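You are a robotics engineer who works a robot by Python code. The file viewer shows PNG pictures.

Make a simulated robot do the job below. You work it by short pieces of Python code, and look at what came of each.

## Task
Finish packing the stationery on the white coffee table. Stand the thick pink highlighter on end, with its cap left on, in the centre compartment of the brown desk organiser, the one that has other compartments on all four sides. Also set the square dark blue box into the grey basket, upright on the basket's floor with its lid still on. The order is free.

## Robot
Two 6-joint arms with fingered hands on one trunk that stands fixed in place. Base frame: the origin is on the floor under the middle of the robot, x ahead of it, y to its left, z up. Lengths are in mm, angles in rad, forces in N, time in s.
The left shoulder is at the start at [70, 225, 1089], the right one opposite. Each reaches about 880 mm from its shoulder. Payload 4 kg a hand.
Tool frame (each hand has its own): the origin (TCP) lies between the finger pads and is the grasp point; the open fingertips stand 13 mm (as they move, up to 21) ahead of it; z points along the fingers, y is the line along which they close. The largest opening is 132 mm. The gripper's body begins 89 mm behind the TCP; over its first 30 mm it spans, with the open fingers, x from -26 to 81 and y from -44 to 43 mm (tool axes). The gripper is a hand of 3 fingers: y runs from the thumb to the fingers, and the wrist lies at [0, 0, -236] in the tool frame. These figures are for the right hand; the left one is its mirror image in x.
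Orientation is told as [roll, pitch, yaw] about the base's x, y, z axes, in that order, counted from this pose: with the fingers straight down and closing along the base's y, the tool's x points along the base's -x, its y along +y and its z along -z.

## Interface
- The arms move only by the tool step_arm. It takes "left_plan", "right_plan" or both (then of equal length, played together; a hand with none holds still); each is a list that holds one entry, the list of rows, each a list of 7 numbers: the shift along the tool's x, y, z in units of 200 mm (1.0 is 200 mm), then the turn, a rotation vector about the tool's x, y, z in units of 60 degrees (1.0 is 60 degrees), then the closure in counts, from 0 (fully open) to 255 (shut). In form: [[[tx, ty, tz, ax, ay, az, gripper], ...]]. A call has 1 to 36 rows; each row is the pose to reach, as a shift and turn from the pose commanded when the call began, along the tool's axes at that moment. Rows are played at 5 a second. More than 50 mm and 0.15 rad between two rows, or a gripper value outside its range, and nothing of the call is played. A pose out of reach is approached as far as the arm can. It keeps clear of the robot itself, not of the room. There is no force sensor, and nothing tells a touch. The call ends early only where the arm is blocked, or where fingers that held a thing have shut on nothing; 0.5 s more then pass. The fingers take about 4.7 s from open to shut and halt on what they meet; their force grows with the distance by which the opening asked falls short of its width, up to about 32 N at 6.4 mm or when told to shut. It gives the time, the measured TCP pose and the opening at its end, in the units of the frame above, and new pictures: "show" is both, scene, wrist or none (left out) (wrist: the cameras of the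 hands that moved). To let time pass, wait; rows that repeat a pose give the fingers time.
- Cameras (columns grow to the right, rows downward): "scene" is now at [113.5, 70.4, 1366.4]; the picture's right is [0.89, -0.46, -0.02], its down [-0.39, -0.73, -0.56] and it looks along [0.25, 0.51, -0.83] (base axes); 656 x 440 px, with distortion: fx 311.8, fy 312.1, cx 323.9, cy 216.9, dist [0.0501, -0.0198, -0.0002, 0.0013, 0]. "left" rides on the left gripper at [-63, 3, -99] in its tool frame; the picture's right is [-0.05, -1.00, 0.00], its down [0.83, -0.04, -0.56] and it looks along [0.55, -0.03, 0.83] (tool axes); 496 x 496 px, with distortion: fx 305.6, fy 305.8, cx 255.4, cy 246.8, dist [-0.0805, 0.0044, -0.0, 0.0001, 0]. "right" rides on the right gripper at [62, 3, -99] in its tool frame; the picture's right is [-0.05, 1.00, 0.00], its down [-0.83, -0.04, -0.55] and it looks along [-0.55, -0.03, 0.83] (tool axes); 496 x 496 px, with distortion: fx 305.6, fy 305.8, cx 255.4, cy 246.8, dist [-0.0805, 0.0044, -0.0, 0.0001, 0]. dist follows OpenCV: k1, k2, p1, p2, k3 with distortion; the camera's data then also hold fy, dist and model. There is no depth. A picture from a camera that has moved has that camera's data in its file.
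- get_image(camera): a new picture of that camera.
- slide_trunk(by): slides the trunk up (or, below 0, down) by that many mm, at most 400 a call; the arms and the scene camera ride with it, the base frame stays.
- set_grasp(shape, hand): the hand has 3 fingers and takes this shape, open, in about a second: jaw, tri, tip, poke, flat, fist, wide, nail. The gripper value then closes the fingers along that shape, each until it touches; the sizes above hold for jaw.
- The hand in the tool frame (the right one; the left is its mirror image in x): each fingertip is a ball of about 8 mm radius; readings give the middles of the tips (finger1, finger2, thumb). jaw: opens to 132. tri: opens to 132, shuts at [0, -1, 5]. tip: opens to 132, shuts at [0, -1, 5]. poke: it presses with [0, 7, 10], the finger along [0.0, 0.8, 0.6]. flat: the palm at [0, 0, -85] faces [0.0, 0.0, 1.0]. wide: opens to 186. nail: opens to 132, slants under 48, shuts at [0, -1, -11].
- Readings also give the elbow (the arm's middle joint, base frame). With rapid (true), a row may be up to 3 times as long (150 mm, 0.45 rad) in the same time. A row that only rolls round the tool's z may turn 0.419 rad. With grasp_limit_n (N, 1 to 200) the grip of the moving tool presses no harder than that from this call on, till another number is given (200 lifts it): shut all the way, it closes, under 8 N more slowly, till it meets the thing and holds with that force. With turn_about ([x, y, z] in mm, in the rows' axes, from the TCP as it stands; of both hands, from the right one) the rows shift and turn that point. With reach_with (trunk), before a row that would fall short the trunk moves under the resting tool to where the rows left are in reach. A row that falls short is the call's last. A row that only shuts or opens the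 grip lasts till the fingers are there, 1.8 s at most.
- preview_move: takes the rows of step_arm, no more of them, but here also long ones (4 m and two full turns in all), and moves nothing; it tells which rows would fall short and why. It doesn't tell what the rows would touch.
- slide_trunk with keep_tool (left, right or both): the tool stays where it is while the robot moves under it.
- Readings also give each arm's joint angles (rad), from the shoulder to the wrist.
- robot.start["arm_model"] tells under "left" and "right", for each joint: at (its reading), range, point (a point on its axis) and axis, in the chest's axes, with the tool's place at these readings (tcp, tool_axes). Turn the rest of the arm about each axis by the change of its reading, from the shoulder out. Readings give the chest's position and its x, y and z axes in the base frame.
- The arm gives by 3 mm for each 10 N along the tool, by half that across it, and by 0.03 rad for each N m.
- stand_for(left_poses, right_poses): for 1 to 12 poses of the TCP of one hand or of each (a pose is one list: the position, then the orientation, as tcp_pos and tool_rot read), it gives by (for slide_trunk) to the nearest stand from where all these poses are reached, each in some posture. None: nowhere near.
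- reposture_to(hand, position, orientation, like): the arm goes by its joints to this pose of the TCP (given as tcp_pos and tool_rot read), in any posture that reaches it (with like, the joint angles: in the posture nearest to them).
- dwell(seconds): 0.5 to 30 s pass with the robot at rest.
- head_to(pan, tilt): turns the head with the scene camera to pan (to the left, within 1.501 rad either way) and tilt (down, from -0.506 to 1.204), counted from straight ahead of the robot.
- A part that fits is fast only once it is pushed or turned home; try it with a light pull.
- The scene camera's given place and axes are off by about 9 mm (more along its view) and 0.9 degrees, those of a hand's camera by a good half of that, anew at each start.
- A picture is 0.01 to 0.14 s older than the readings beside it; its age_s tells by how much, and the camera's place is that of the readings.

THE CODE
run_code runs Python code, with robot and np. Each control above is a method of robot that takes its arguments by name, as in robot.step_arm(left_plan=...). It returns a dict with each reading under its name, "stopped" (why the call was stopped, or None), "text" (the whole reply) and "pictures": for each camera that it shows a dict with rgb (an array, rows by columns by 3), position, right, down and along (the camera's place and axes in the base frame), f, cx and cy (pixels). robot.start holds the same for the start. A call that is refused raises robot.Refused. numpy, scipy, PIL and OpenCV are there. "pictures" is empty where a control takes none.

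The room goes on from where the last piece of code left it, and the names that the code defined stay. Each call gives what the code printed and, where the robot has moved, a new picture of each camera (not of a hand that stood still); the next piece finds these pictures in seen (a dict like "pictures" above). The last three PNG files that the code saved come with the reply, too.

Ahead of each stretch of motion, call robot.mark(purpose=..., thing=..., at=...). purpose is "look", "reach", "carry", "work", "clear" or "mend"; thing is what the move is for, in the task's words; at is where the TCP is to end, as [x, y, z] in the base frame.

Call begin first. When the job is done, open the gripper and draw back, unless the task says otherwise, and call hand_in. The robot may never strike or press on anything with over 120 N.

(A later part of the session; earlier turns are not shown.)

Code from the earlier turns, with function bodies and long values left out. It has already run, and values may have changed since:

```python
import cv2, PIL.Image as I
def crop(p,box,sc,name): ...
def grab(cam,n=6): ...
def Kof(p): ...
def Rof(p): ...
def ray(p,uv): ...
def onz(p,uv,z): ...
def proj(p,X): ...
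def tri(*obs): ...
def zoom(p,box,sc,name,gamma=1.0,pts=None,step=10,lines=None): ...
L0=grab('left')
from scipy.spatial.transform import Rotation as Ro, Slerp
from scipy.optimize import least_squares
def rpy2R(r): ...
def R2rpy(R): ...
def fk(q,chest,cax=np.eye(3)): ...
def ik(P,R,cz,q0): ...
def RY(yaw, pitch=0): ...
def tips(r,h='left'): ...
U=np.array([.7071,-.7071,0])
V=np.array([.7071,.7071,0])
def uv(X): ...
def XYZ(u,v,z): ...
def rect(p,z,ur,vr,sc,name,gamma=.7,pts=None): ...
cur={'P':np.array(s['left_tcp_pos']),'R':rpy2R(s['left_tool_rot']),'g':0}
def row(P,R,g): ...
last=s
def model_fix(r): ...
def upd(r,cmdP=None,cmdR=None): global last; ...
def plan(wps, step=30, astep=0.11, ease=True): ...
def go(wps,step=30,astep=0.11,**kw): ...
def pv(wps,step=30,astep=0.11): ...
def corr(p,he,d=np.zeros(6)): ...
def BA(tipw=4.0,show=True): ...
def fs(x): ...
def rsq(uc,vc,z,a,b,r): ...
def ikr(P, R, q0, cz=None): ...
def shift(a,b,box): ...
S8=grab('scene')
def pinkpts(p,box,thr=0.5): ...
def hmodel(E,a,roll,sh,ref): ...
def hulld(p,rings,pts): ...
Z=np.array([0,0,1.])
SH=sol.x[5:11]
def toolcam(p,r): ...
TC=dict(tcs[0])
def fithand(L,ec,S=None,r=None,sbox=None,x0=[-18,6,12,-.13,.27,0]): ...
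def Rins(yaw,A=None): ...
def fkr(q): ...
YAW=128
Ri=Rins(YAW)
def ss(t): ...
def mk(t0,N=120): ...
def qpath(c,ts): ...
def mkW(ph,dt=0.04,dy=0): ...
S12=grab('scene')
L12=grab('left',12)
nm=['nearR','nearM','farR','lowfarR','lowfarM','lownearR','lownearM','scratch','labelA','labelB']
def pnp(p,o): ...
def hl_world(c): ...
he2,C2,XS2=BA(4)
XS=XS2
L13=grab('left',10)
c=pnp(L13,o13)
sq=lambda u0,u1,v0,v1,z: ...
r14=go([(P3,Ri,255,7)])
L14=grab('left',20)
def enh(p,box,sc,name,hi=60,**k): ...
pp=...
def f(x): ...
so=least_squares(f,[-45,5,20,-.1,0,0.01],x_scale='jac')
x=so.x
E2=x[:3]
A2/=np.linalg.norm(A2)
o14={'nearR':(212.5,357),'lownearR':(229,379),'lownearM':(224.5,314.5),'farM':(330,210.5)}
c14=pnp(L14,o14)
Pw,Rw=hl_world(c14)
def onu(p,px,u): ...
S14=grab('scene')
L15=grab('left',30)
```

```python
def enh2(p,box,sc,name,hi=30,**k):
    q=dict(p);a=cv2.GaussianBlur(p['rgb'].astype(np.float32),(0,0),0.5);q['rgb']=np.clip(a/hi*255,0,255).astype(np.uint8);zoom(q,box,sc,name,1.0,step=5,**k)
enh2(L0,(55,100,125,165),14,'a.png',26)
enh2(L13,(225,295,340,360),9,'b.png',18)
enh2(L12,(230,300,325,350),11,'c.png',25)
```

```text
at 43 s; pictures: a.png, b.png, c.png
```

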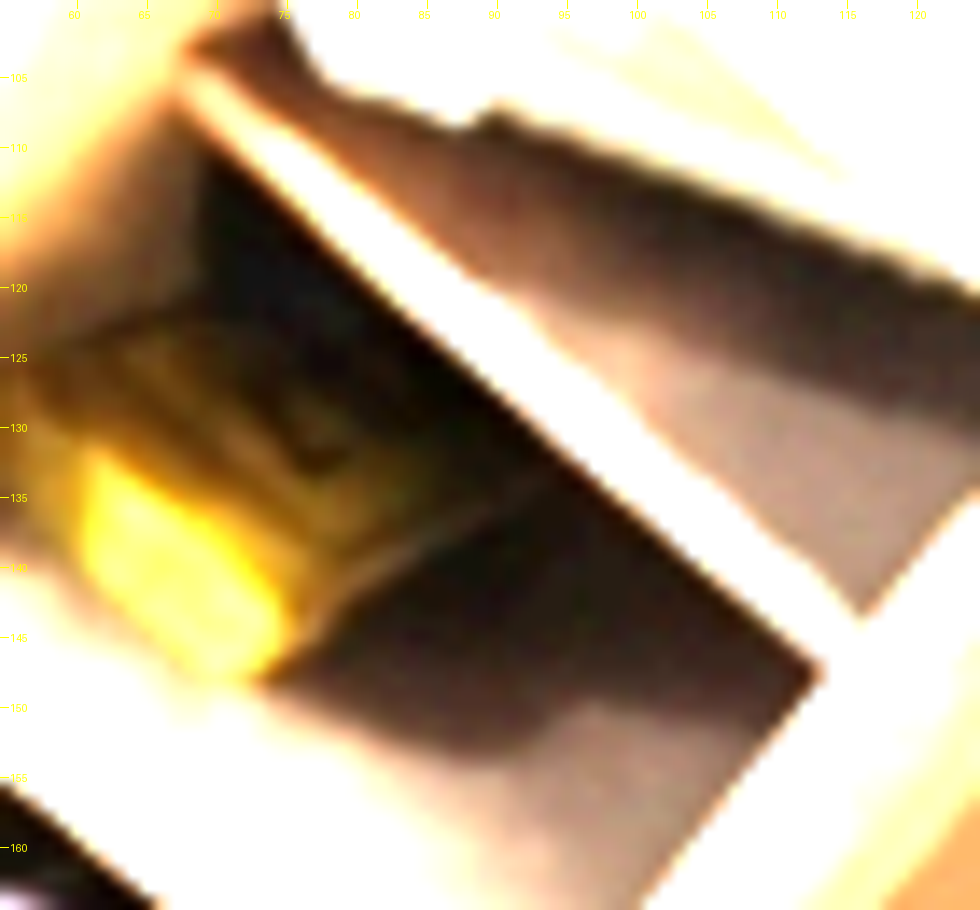

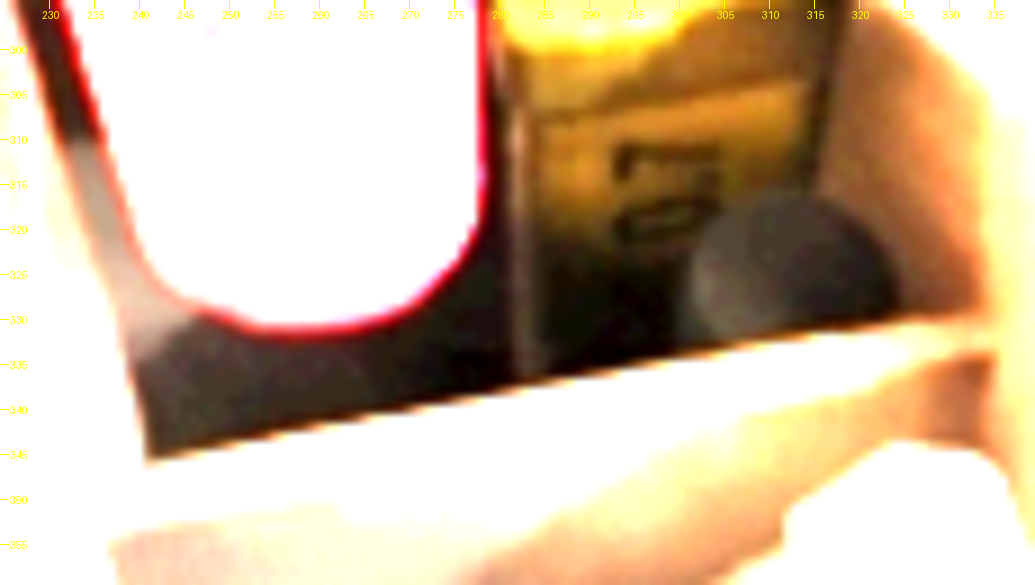

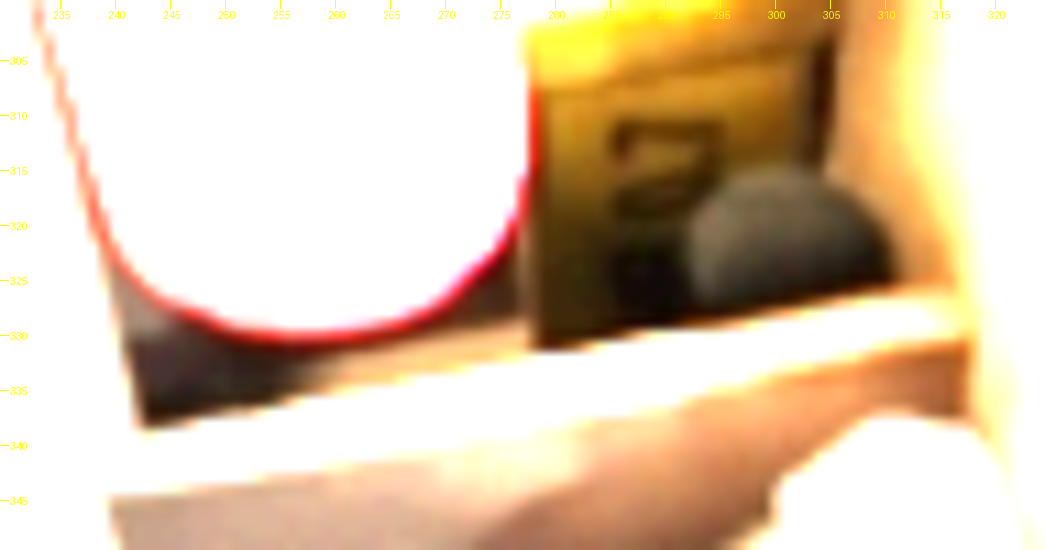

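```python
o15={'nearR':(217.8,361.3),'lownearR':(232,383.3),'lownearM':(225.7,318),'nearM':(204.3,232.3),'lowfarR':(372.5,354.3),'lowfarM':(347,296),'nearL':(203,193)}
c15=pnp(L15,o15);Pw,Rw=hl_world(c15);print('tcp',uv(Pw))
def edgepts(L,rows_l,rows_r,cols_t,cols_b,guess):
    a=L['rgb'].astype(float);m=a[...,0]-0.5*(a[...,1]+a[...,2]);out=[]
    g=a[...,0]
    def sub(v,i0,sgn):
        d=sgn*np.diff(v);lo_=max(0,i0-4);k=lo_+np.argmax(d[lo_:i0+4]);w=np.clip(d[k-1:k+2],0,None);return (w@np.arange(k-1,k+2))/w.sum()+.5
    for y in rows_l: out.append((sub(g[y],int(np.interp(y,*guess['l'])),1),y))
    for y in rows_r: out.append((sub(g[y],int(np.interp(y,*guess['r'])),-1),y))
    return np.array(out)
pp=edgepts(L15,[112,120,130,145,155,170,180,200,210,220,240,250,260,270,280,290,296,302],[105,115,130,145,160,190,200,210,230,240,275,285,292,298,302],[],[],{'l':([107,200,250,296,302],[214,225,231,238.5,241]),'r':([102,200,292,298,302],[272,277,280,279,276])})
print(pp.T)
pp=np.vstack([pp,[(222,97),(240,93.8),(258,92.7)]])
def f(x):
    a=np.array([1,x[3],x[4]]);sh=SH.copy();sh[3]=x[6];rg=hmodel(x[:3],a,x[5],sh,Z)
    sm=proj(TC,rg[3]+a/np.linalg.norm(a)*.5);ch=proj(TC,rg[1])
    return np.r_[hulld(TC,rg,pp)[0],x[5]*3,(sm[:,1].max()-256)*2,(ch[:,1].max()-110.8)*.5]
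so=least_squares(f,[-45,5,20,-.1,0,0.01,10],x_scale='jac');x=so.x;print(x,so.fun.round(1))
E2=x[:3];A2=np.array([1,x[3],x[4]]);A2/=np.linalg.norm(A2)
print('tip',uv(Pw+Rw@(E2+A2*SH[0])),'top',uv(Pw+Rw@E2),'axis',uv(Rw@A2*100))
X,e=tri((C2['L12'],(301,322.8)),(c,(312.5,326.5)),(C2['L0'],(76,117.5)),(c15,(319,293)));print('ball',uv(X),e)
X,e=tri((C2['L0'],(75,143.5)),(c,(281,299.5)),(c15,(282,258.7)),(C2['L1'],(250.8,459.3)));print('yellow top near right',uv(X),e)
print('cam',uv(c15['position']))
```

```text
pnp [ 0.034 -2.998 -1.576  0.008  0.    -0.007] [-1.5  0.7  0.6 -1.   2.1  0.   1.4 -0.5  0.1  1.  -0.9 -0.3 -1.6 -0.1  0.  -0.6 -0.3  0.8  0.  -0.7]
tcp [-131.   655.1  522.6]
[[213.672 214.6   215.712 217.554 219.075 220.567 221.625 224.484 225.754 227.261 230.158 230.617 232.1   233.822 235.6   237.475 238.438 240.65
  271.683 272.692 273.607 274.492 275.243 276.743 276.852 277.429 277.879 277.879 279.477 279.518 279.467 278.5   276.618]
 [112.    120.    130.    145.    155.    170.    180.    200.    210.    220.    240.    250.    260.    270.    280.    290.    296.    302.
  105.    115.    130.    145.    160.    190.    200.    210.    230.    240.    275.    285.    292.    298.    302.   ]]
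[-41.842   3.869  13.959  -0.118   0.095   0.169  10.492] [ 0.4  0.3  0.3  0.  -0.4 -0.3 -0.3 -0.5 -0.3 -0.4 -0.5  0.5  0.7  0.5  0.3  0.1  0.1 -0.9 -0.1  0.3  0.2  0.1 -0.1 -0.1 -0.3 -0.  -0.2 -0.5  0.6
  0.4  0.3 -0.1 -0.7  0.3 -0.7  0.1  0.5 -0.3  1. ]
tip [-138.   656.3  461. ] top [-155.2  659.9  559.4] axis [ 17.2  -3.6 -98.4]
ball [-137.7  689.5  455.6] [0.2, 0.4, 0.2, 0.2]
yellow top near right [-147.9  670.8  478.6] [0.2, 0.2, 0.2, 0.2]
cam [-52.5 652.4 603. ]
at 43 s; pictures: none, as the robot has not moved
```

```python
off15=cur['P']-Pw;print(uv(off15))
def pitchR(R,deg):
    ax=np.cross(Z,np.array([np.cos(np.radians(YAW)),np.sin(np.radians(YAW)),0]));return Ro.from_rotvec(ax*np.radians(deg)).as_matrix()@R
Rl=pitchR(Ri,33);Pl=XYZ(-142,659,542)+off15
print(uv(Rl[:,2]*100),'cam',uv(Pl-off15+Rl@TC['position']),ikr(Pl,Rl,last['left_joint angles'])[:2])
pv([(Pl,Rl,170)],astep=.07)
robot.mark(purpose='look',thing='centre compartment of the desk organiser',at=Pl.tolist())
r16=go([(Pl,Rl,170)],astep=.07)
L16=grab('left',30)
zoom(L16,(130,100,400,400),4,'a.png',0.5,step=10)
enh(L16,(200,190,360,320),7,'b.png',45)
```

```text
[-4.2  0.8  2. ]
[-65.3   8.  -75.3] cam [-120.1  664.   652.1] (array([2.639, 0.953, 0.   , 1.822, 1.636, 1.53 , 0.934]), np.float64(2.119852995035953e-13))
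9 every row is in reach
left fingertips at the last pose, as now bent (base frame): [[337.0, 568.0, 549.0], [345.0, 551.0, 533.0], [384.0, 586.0, 537.0]]
stopped None t 45.1 tcp [364.3, 571.0, 542.9] uv [-146.2  661.4  542.9] rot [0.12, -0.711, 2.054] w 43.7 q [2.641, 0.963, 0.0, 1.826, 1.628, 1.536, 0.939] chest [15.1, 0.6, 757.7]
at 45 s; pictures: scene, left, a.png, b.png
```

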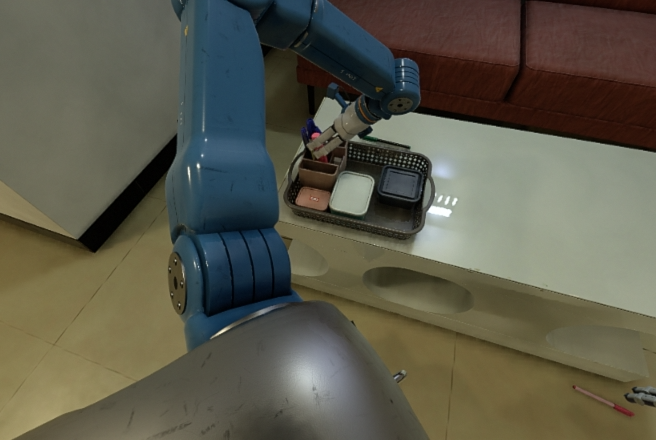

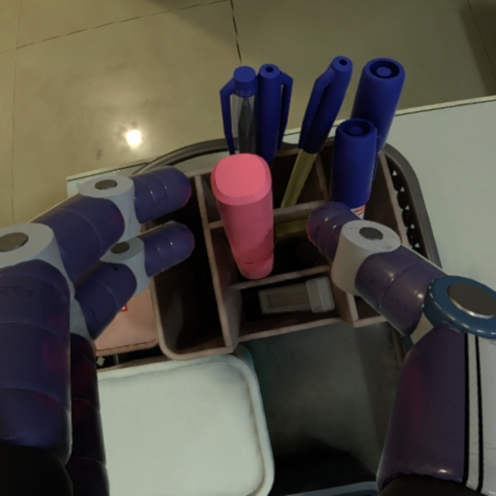

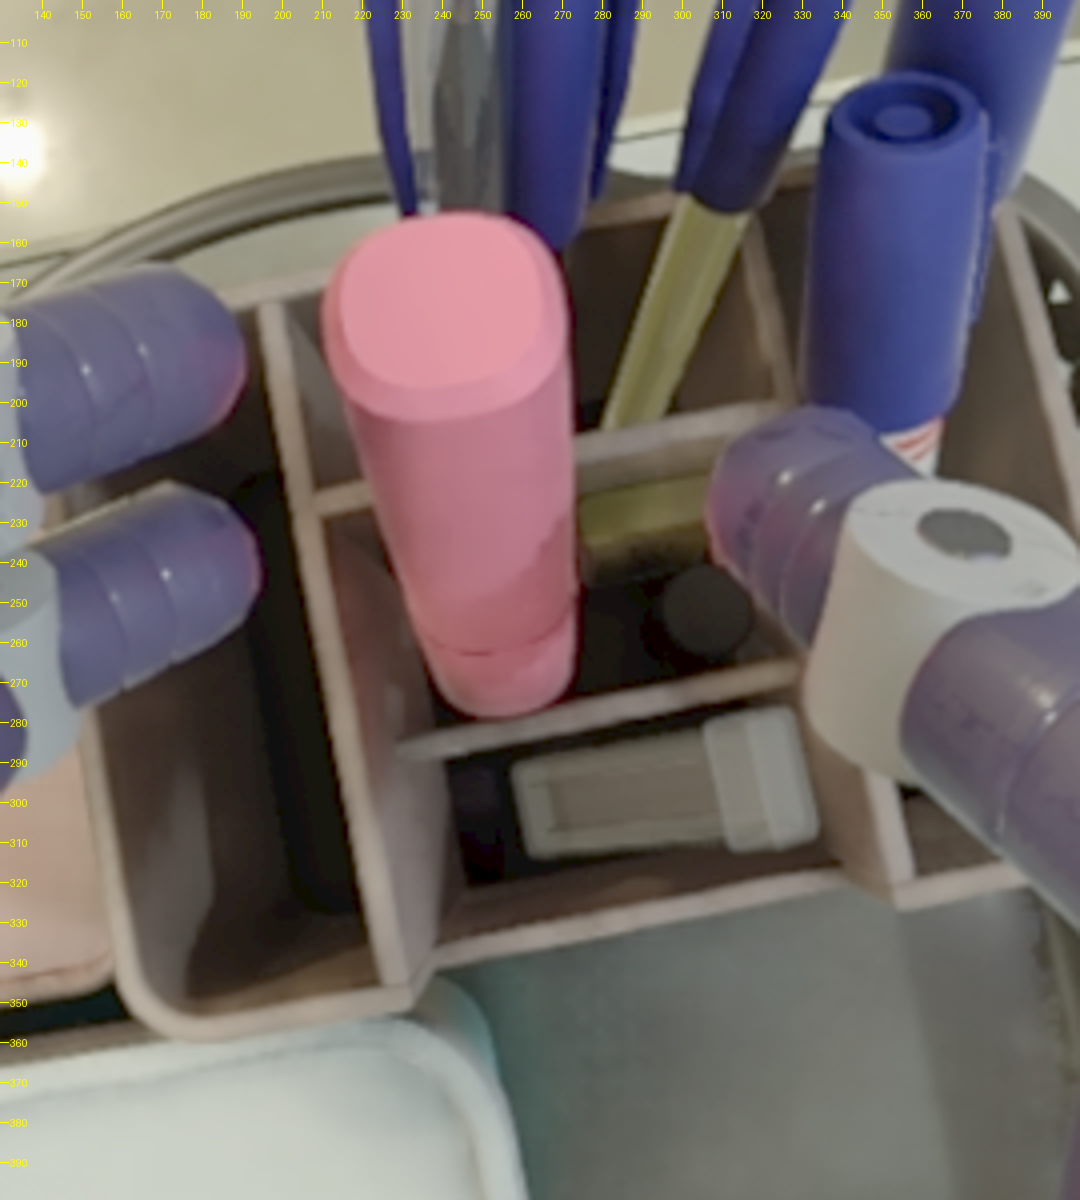

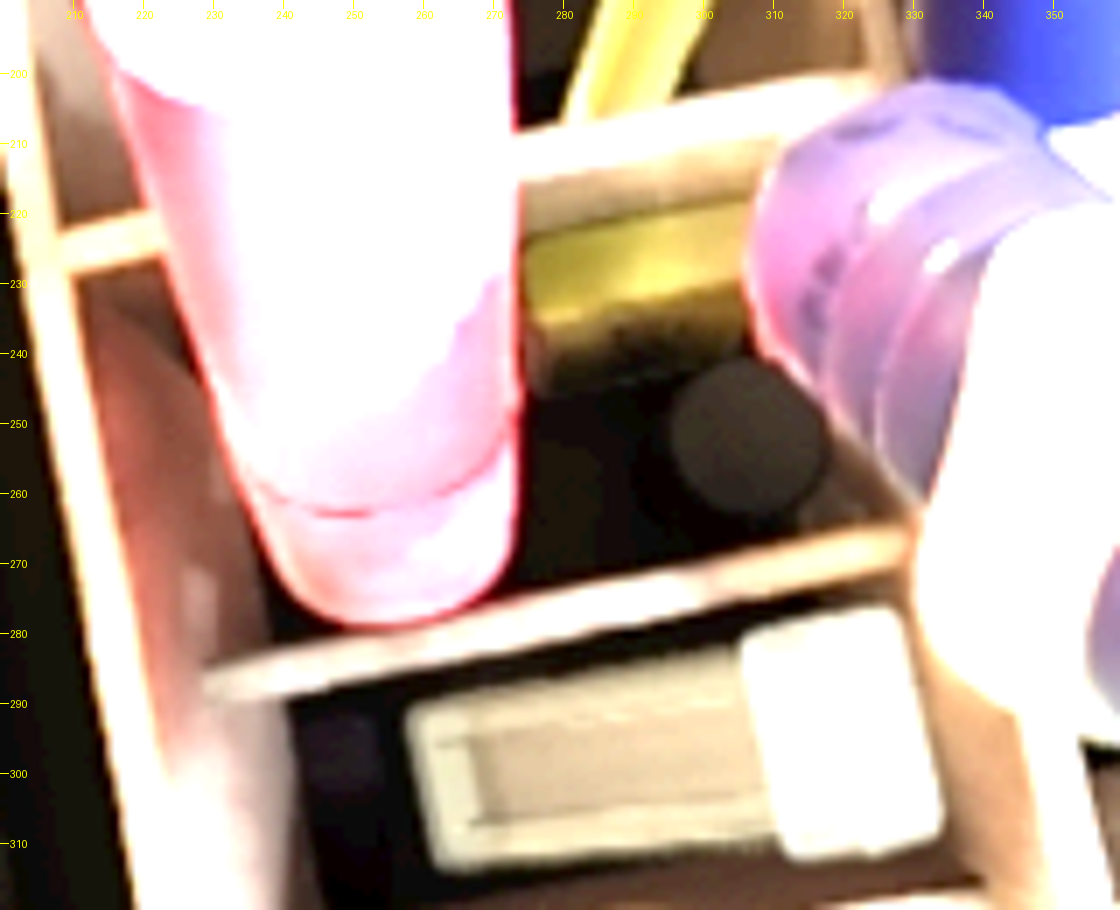

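```python
o16={'nearR':(228.3,349),'lownearR':(237.5,338.7),'lownearM':(228.7,287.3),'nearM':(204.7,226.3),'farR':(355.5,323),'lowfarM':(329.5,267),'nearL':(195.5,172.5),'farM':(323.5,203)}
c16=pnp(L16,o16);Pw6,Rw6=hl_world(c16);print('tcp',uv(Pw6),'cam',uv(c16['position']))
pp6=np.array([(210,178),(212.5,190),(217,205),(222.5,225),(228,242),(233,256),(237.5,268),(242,275),(248,278.3),(255,278.8),(263,277),(269.5,272.5),(272.7,265),(273.6,250),(273.5,230),(273,210),(272,185),(269.5,167),(260,155.5),(245,152),(228,155),(216,164)])
def f(x):
    Ew=XYZ(*x[:3]);a=-Z+x[3]*U+x[4]*V;sh=np.array([x[6],x[7],x[8],x[9],7.5,2.57]);rg=hmodel(Ew,a,x[5],sh,-U);an=a/np.linalg.norm(a)
    sm=rg[3]+an*x[10]
    return np.r_[hulld(c15,rg,pp)[0],hulld(c16,rg,pp6)[0],(proj(c16,Ew)[0]-(240,174.7))*2,x[5]*2,(proj(c15,sm)[:,1].max()-256)*2,(proj(c16,sm)[:,1].max()-262.8)*2,(x[6]-99.5),x[10]-.5]
so=least_squares(f,[-155,660,559,.17,-.03,0.01,99.5,9.6,10.7,10.4,.5],x_scale='jac');x=so.x;print(x,np.std(so.fun))
Ew=XYZ(*x[:3]);Aw=-Z+x[3]*U+x[4]*V;Aw/=np.linalg.norm(Aw);print('tip',uv(Ew+Aw*x[6]),'seam',uv(Ew+Aw*60.5))
for nme,px,z in [('left inner',(212,228.3),498.5),('left inner',(285,212.3),498.5),('left outer',(285,206.5),498.5),('low inner',(240,282.7),473.4),('low inner',(290,272.2),473.4),('low outer',(290,277.5),473.4),('near inner',(211,240),499.4),('near inner',(218,280),499.4),('yellow',(275,232),479)]: print(nme,uv(onz(c16,px,z)))
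S16=grab('scene',12);zoom(S16,(290,105,370,195),12,'a.png',0.6)
enh2(L16,(215,225,335,300),9,'b.png',14)
```

```text
pnp [ 0.016 -3.482 -1.334 -0.003 -0.006  0.001] [-0.3  0.9  0.6 -0.2  2.  -0.1  1.4 -0.7  0.3  1.  -1.3  1.2  0.  -0.8 -2.5 -1.4  0.  -0.7 -0.3 -0.3 -0.6  0.1]
tcp [-142.4  658.9  541.8] cam [-121.3  664.2  652. ]
[-156.361  660.084  559.161    0.235   -0.046    0.071   99.111    9.858   10.772    9.795   -0.692] 0.5668857951215568
tip [-133.7  655.6  462.8] seam [-142.5  657.3  500.3]
left inner [-153.8  638.4  498.5]
left inner [-155.   676.8  498.5]
left outer [-158.   677.3  498.5]
low inner [-124.2  645.3  473.4]
low inner [-125.1  675.1  473.4]
low outer [-122.1  674.5  473.4]
near inner [-147.7  637.1  499.4]
near inner [-127.1  637.4  499.4]
yellow [-149.   670.6  479. ]
at 45 s; pictures: a.png, b.png
```

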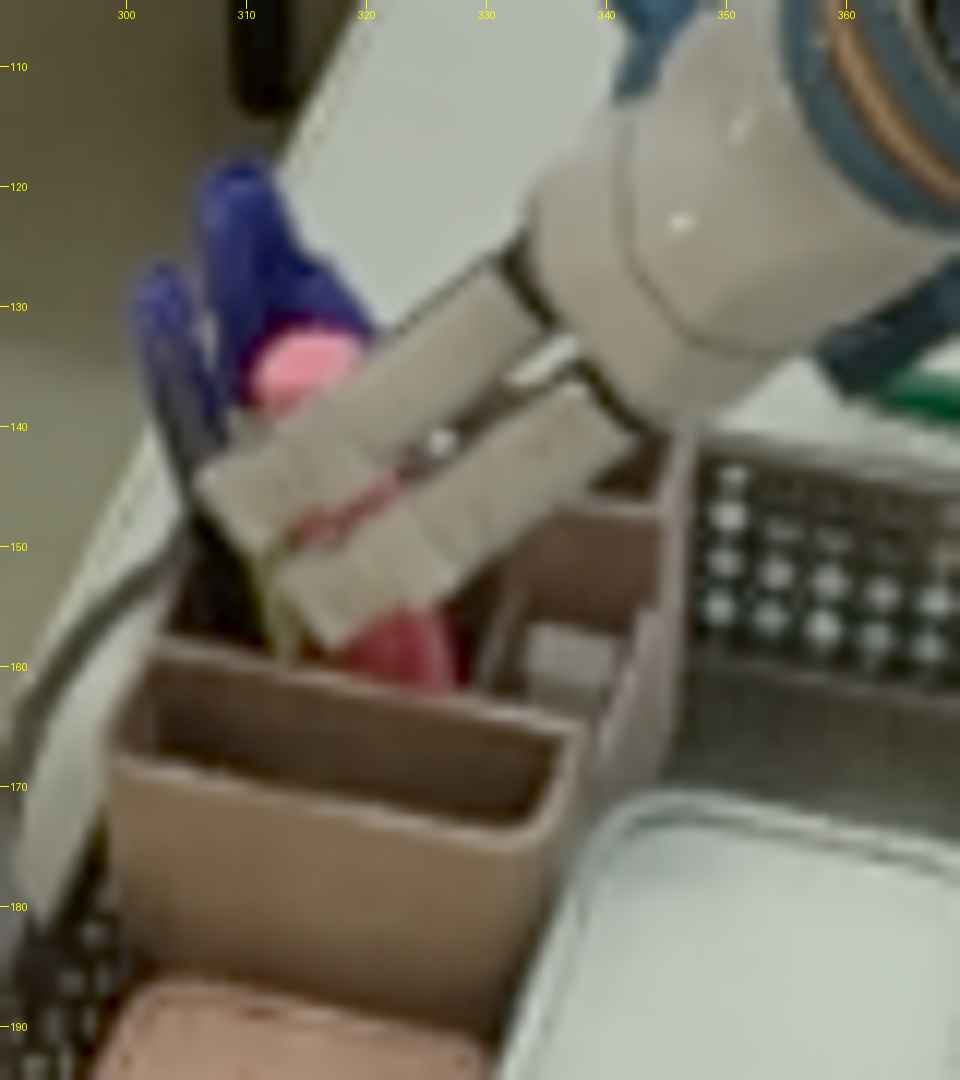

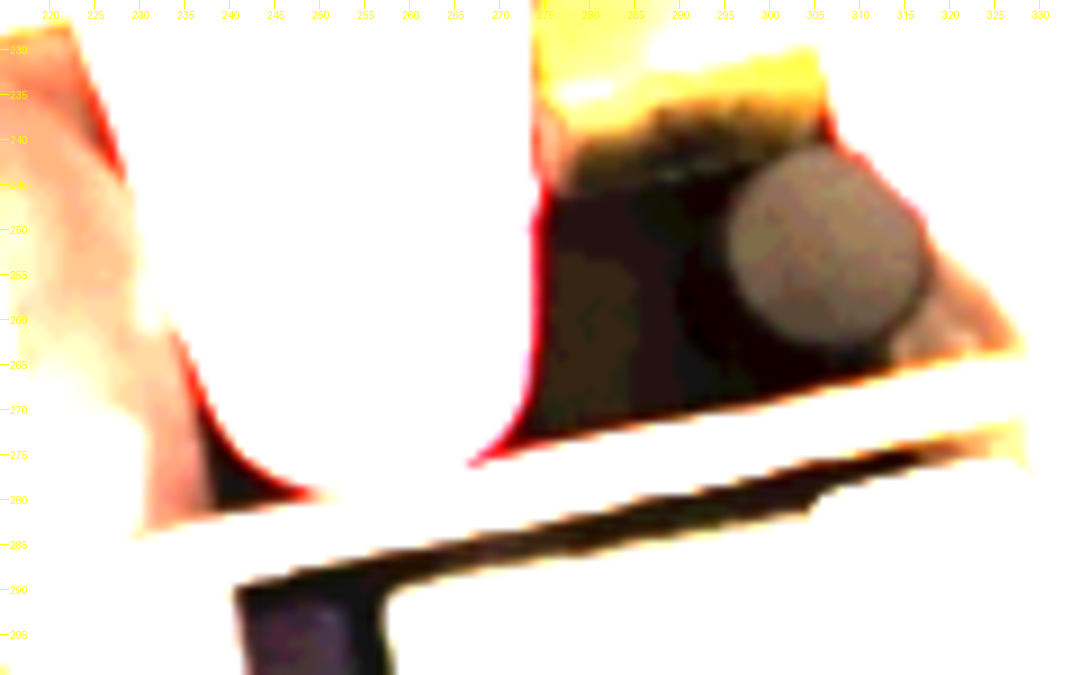

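```python
off16=cur['P']-Pw6;print(uv(off16))
def Ralign(at,aw,yaw):
    h=np.array([0,0,1.])-at*at[2];h/=np.linalg.norm(h)
    hw=np.array([np.cos(np.radians(yaw)),np.sin(np.radians(yaw)),0]);hw-=aw*(hw@aw);hw/=np.linalg.norm(hw)
    return np.c_[aw,hw,np.cross(aw,hw)]@np.c_[at,h,np.cross(at,h)].T
At=np.array([1,-.05,np.tan(np.radians(9))]);At/=np.linalg.norm(At)
Rg=Ralign(At,Aw,130);Pgc=Ew+Aw*19-Rg@np.array([0,0,3.5])
print(uv(Pgc),uv(Rg[:,2]*100),[uv(Pgc+Rg@np.array(t)) for t in r16['left_fingertips']])
Rv=Ralign(At,-Z,130);TIP2=np.array([0,0,3.5])+At*80.2
for zt in (464,440): print(ikr(XYZ(-139.3,654.3,zt)-Rv@TIP2+off16,Rv,last['left_joint angles'])[:2])
robot.mark(purpose='mend',thing='thick pink highlighter',at=(Pgc+off16).tolist())
r17=go([(Pgc+off16,Rg,185)],astep=.07)
L17=grab('left',10)
Pw7=np.array(r17['left_tcp_pos'])-np.array(r16['left_tcp_pos'])+Pw6
zoom(L17,(130,100,400,400),4,'a.png',0.5,step=10,lines=[proj(TC,g) for g in hmodel(np.array([0,0,3.5])-At*19,At,0,SH,Z)])
```

```text
[-3.8  0.9  2.2]
[-148.8  659.   542. ] [-92.2   7.1 -38.1] [array([-160.8,  630.6,  553.2]), array([-151.6,  628.8,  532. ]), array([-149.6,  690.4,  538.2])]
(array([2.052, 0.47 , 0.   , 1.583, 1.803, 1.712, 1.181]), np.float64(2.8776950880780453e-13))
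(array([1.979, 0.45 , 0.   , 1.539, 1.825, 1.675, 1.194]), np.float64(3.339405344811706e-13))
stopped None t 47.0 tcp [359.5, 574.8, 542.3] uv [-152.2  660.6  542.3] rot [0.187, -1.175, 2.077] w 34.7 q [2.222, 0.607, 0.0, 1.672, 1.754, 1.602, 1.126] chest [14.8, 0.7, 757.7]
at 47 s; pictures: scene, left, a.png
```

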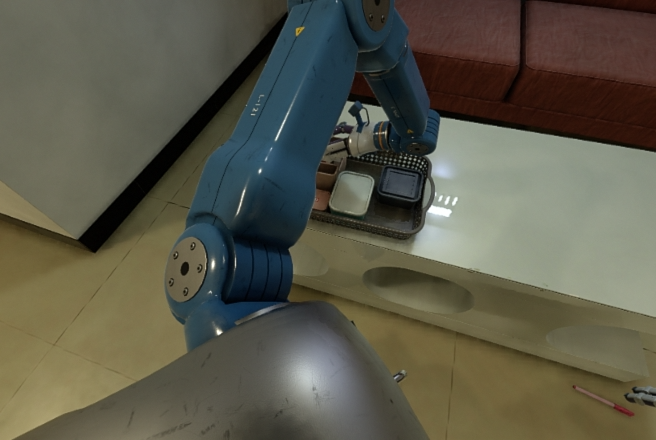

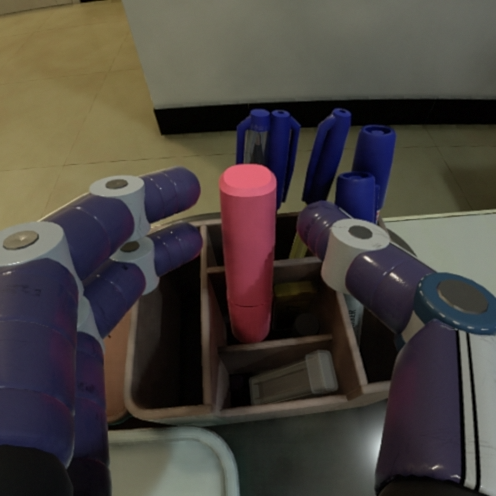

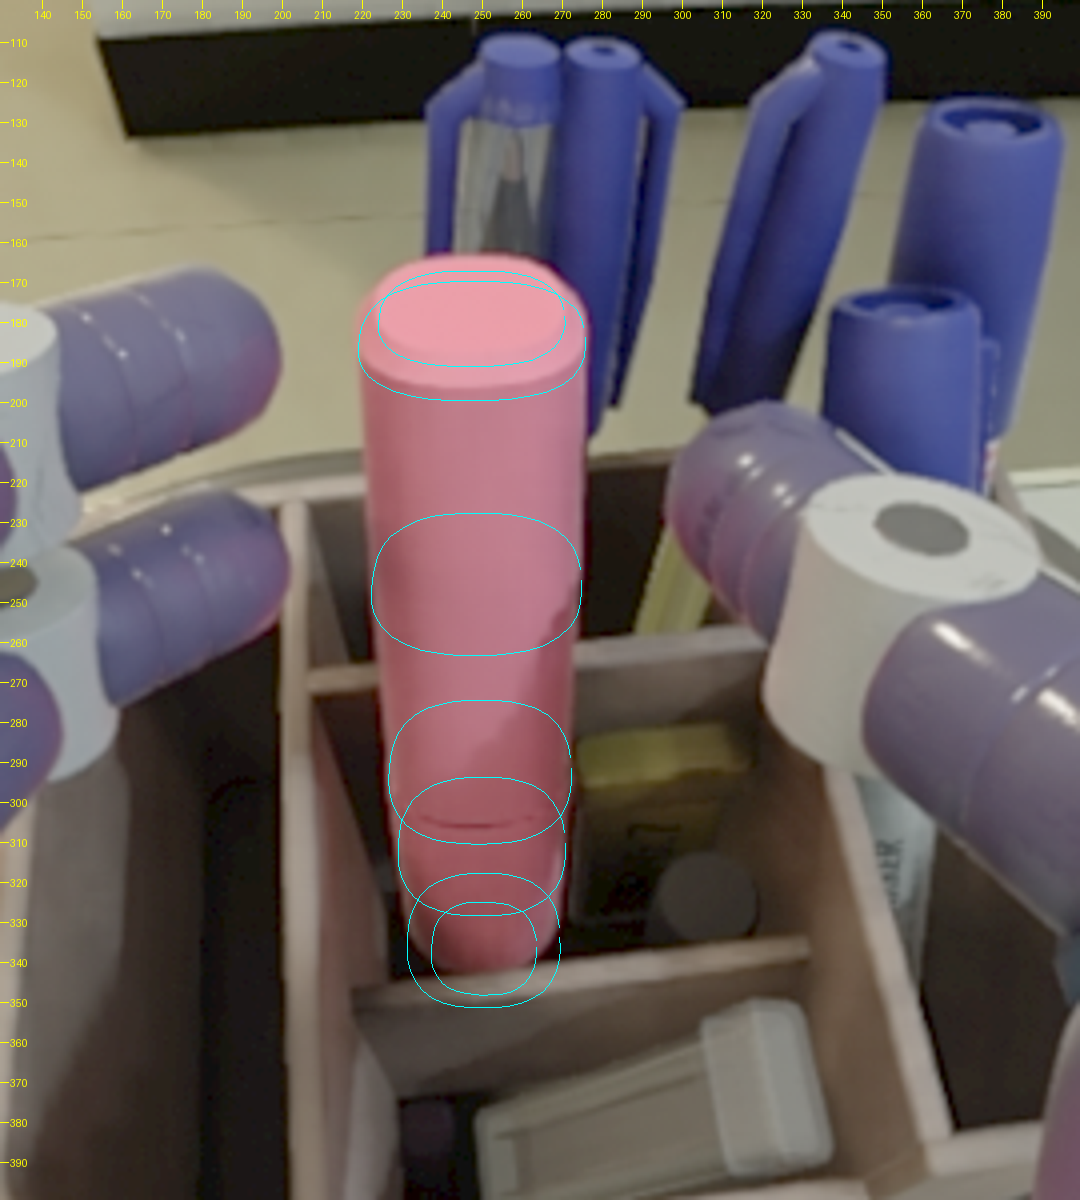

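```python
Pc=cur['P']+Rg@np.array([-0.5,0,1.5])
robot.mark(purpose='mend',thing='thick pink highlighter',at=Pc.tolist())
r18=go([(Pc,Rg,185),(Pc,Rg,255)],grasp_limit_n=8)
print(r18['left_fingertips'])
L18=grab('left',10)
zoom(L18,(130,130,400,430),4,'a.png',0.5,step=10,lines=[proj(TC,g) for g in hmodel(np.array([0,0,3.5])-At*19,At,0,SH,Z)])
```

```text
stopped None t 49.2 tcp [358.0, 575.0, 542.4] uv [-153.4  659.7  542.4] rot [0.187, -1.176, 2.075] w 16.1 q [2.231, 0.62, 0.0, 1.682, 1.742, 1.607, 1.131] chest [14.9, 0.7, 757.7]
[[-11.8, 15.7, 5.5], [12.0, 15.3, 5.0], [-0.5, -17.3, 3.6]]
at 49 s; pictures: scene, left, a.png
```

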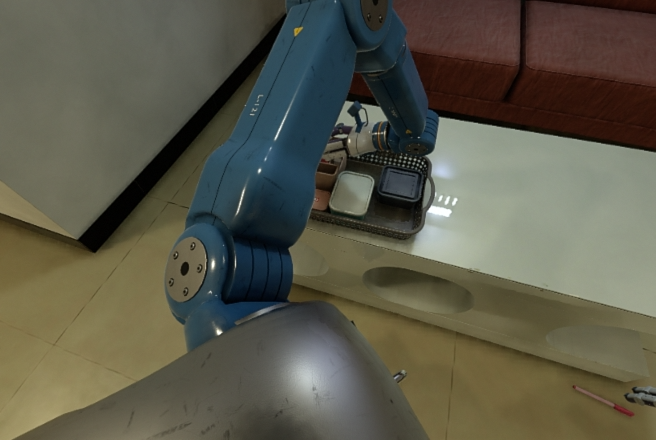

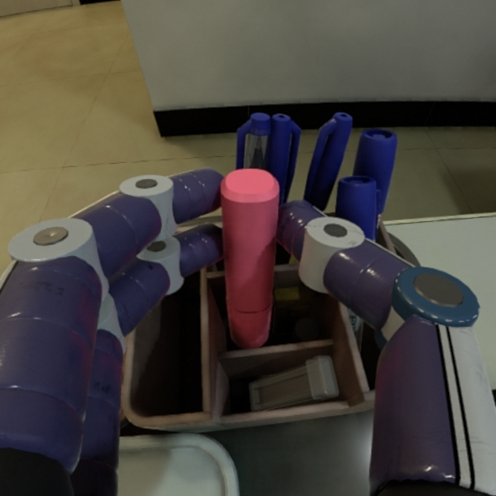

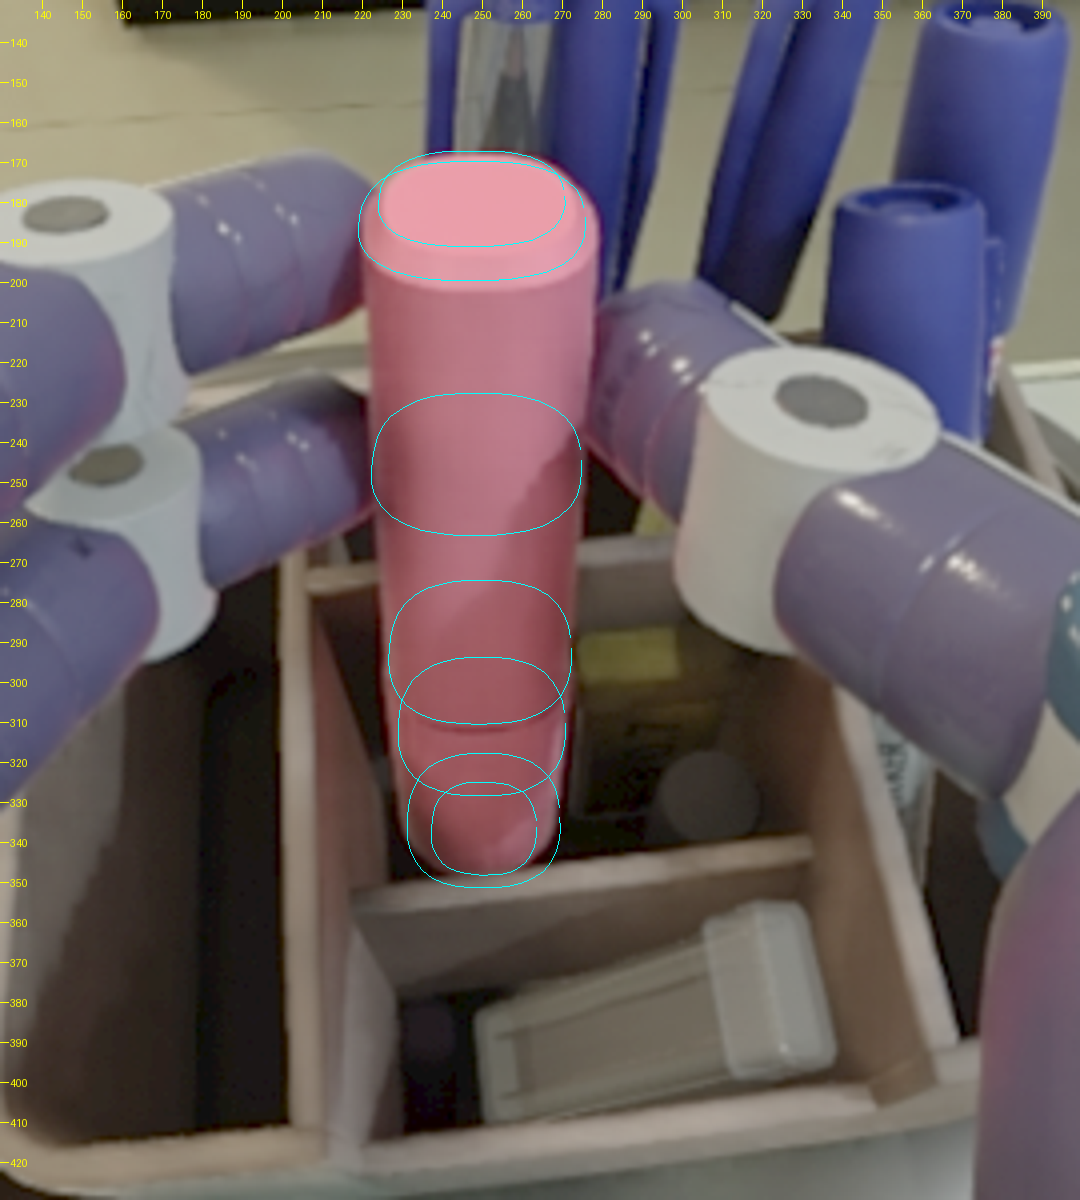

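```python
tip0=Ew+Aw*99.2+off16;tt_=Rg.T@(tip0-cur['P']);print(tt_,TIP2)
Pv=XYZ(-139.6,654.3,463.5)+off16-Rv@tt_;Pd=Pv+XYZ(0,0,-19)
robot.mark(purpose='mend',thing='thick pink highlighter',at=Pd.tolist())
r19=go([(Pv,Rv,255),(Pd,Rv,255,4)],astep=.05)
print(r19['left_fingertips'])
L19=grab('left',10)
zoom(L19,(130,100,400,430),4,'a.png',0.5,step=10,lines=[proj(TC,g) for g in hmodel(np.array([0,0,3.5])-At*19,At,0,SH,Z)])
```

```text
[79.616 -3.956 14.531] [79.116 -3.956 16.031]
stopped None t 51.6 tcp [363.4, 563.5, 527.6] uv [-141.5  655.4  527.6] rot [0.31, -1.403, 1.958] w 16.1 q [1.995, 0.466, 0.0, 1.56, 1.812, 1.679, 1.201] chest [15.0, 0.7, 757.7]
[[-11.8, 15.7, 5.5], [12.0, 15.3, 5.0], [-0.5, -17.3, 3.6]]
at 52 s; pictures: scene, left, a.png
```

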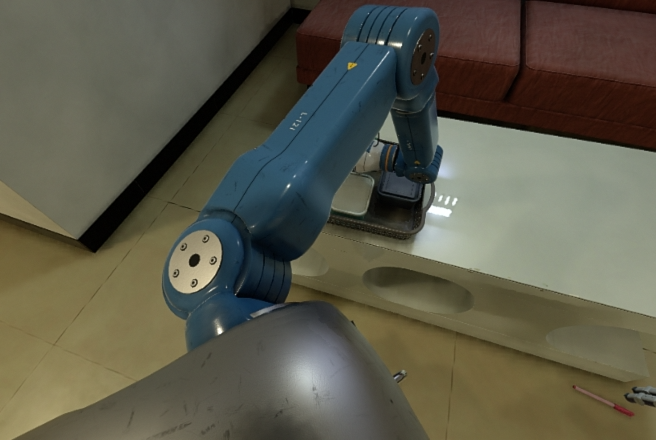

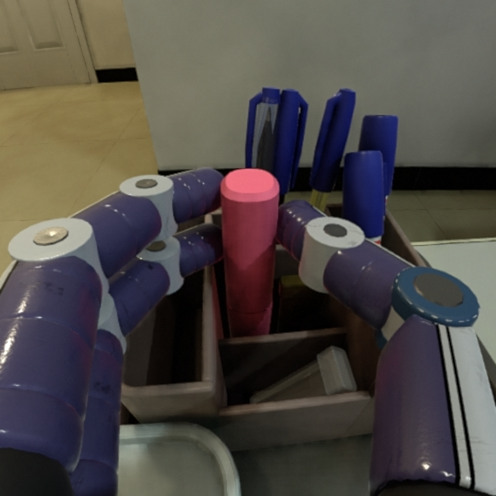

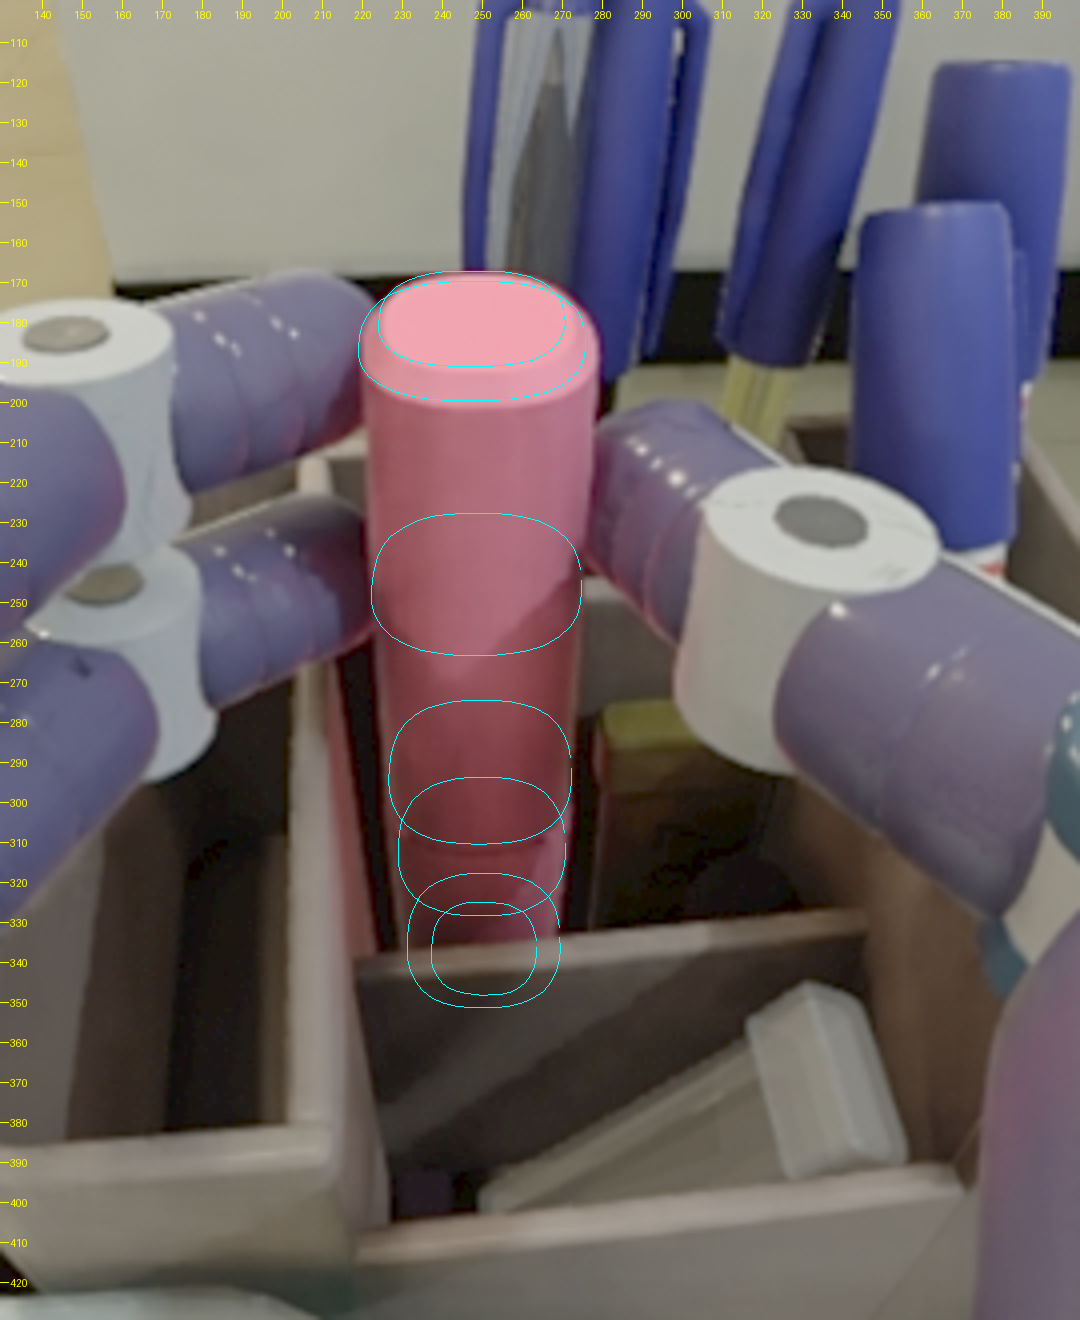

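```python
Pe=cur['P']+XYZ(0,0.5,-3)
robot.mark(purpose='clear',thing='thick pink highlighter',at=Pe.tolist())
r20=go([(Pe,Rv,255),(Pe,Rv,185)])
L20=grab('left',10)
zoom(L20,(130,100,400,430),4,'a.png',0.5,step=10)
```

```text
stopped None t 52.8 tcp [363.7, 563.3, 522.3] uv [-141.1  655.5  522.3] rot [0.308, -1.401, 1.958] w 36.1 q [1.986, 0.464, 0.0, 1.553, 1.812, 1.674, 1.203] chest [15.0, 0.7, 757.7]
at 53 s; pictures: scene, left, a.png
```

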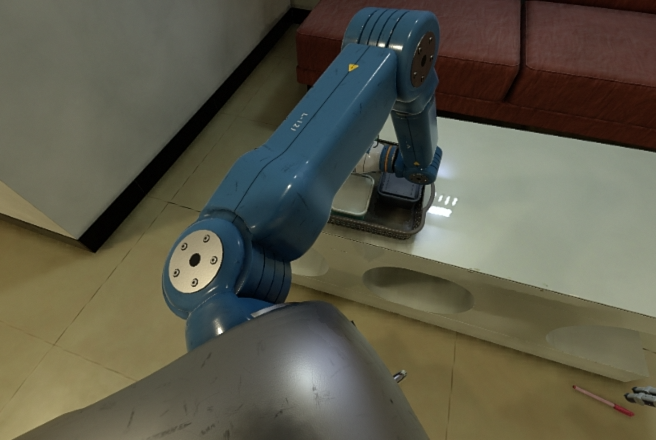

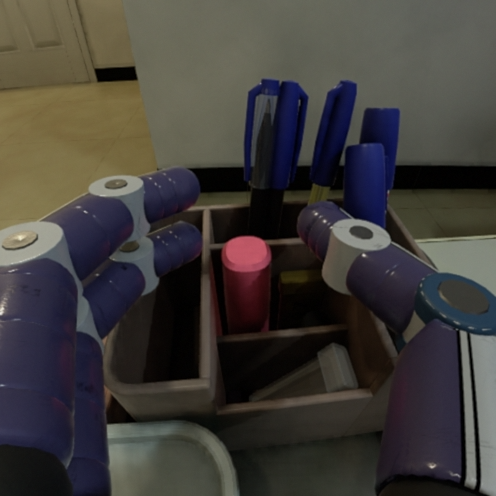

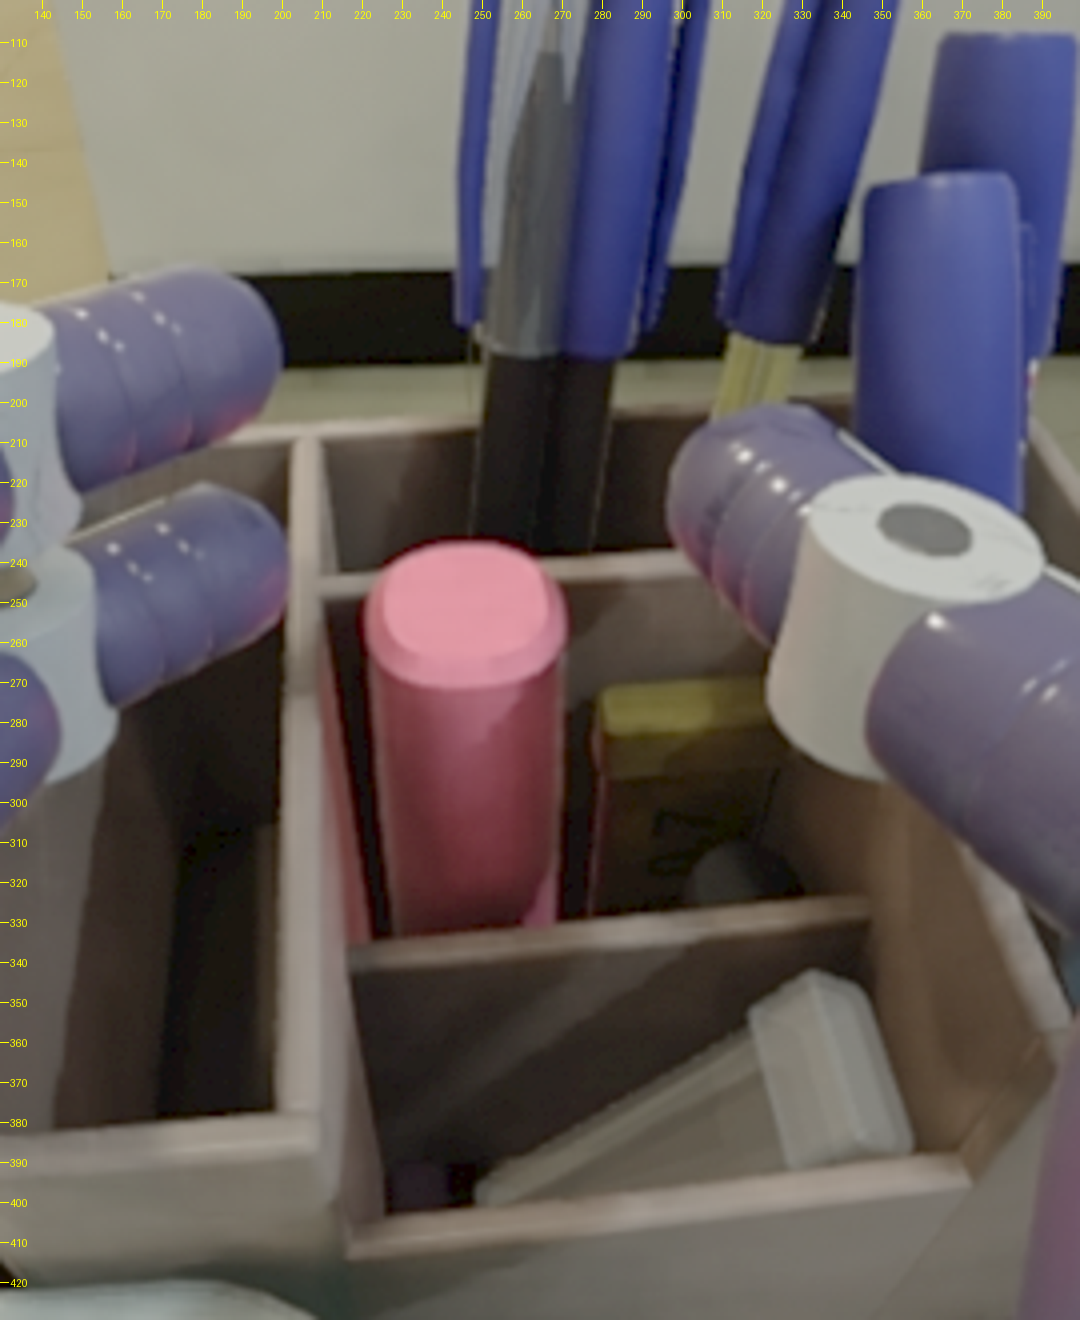

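```python
Rz=pitchR(Rv,25);Pz=XYZ(-55,650,635)
W=[(cur['P']+XYZ(22,-1,35),pitchR(Rv,6),185,14),(Pz,Rz,0,10)]
pv(W)
robot.mark(purpose='clear',thing='thick pink highlighter',at=Pz.tolist())
r21=go(W+[(Pz,Rz,0)])
L21=grab('left',10);S21=grab('scene',10)
zoom(L21,(130,130,400,400),4,'a.png',0.55,step=10)
zoom(S21,(275,100,450,250),6,'b.png',0.6)
zoom(S8,(275,100,450,250),6,'c.png',0.6)
```

```text
13 every row is in reach
left fingertips at the last pose, as now bent (base frame): [[395.0, 491.0, 642.0], [402.0, 480.0, 622.0], [441.0, 518.0, 630.0]]
stopped None t 55.9 tcp [422.0, 500.1, 633.3] uv [-55.2 652.  633.3] rot [0.096, -0.977, 2.158] w 131.8 q [2.457, 0.386, 0.0, 1.639, 2.07, 1.587, 0.944] chest [15.0, 0.7, 757.7]
at 56 s; pictures: scene, left, a.png, b.png, c.png
```

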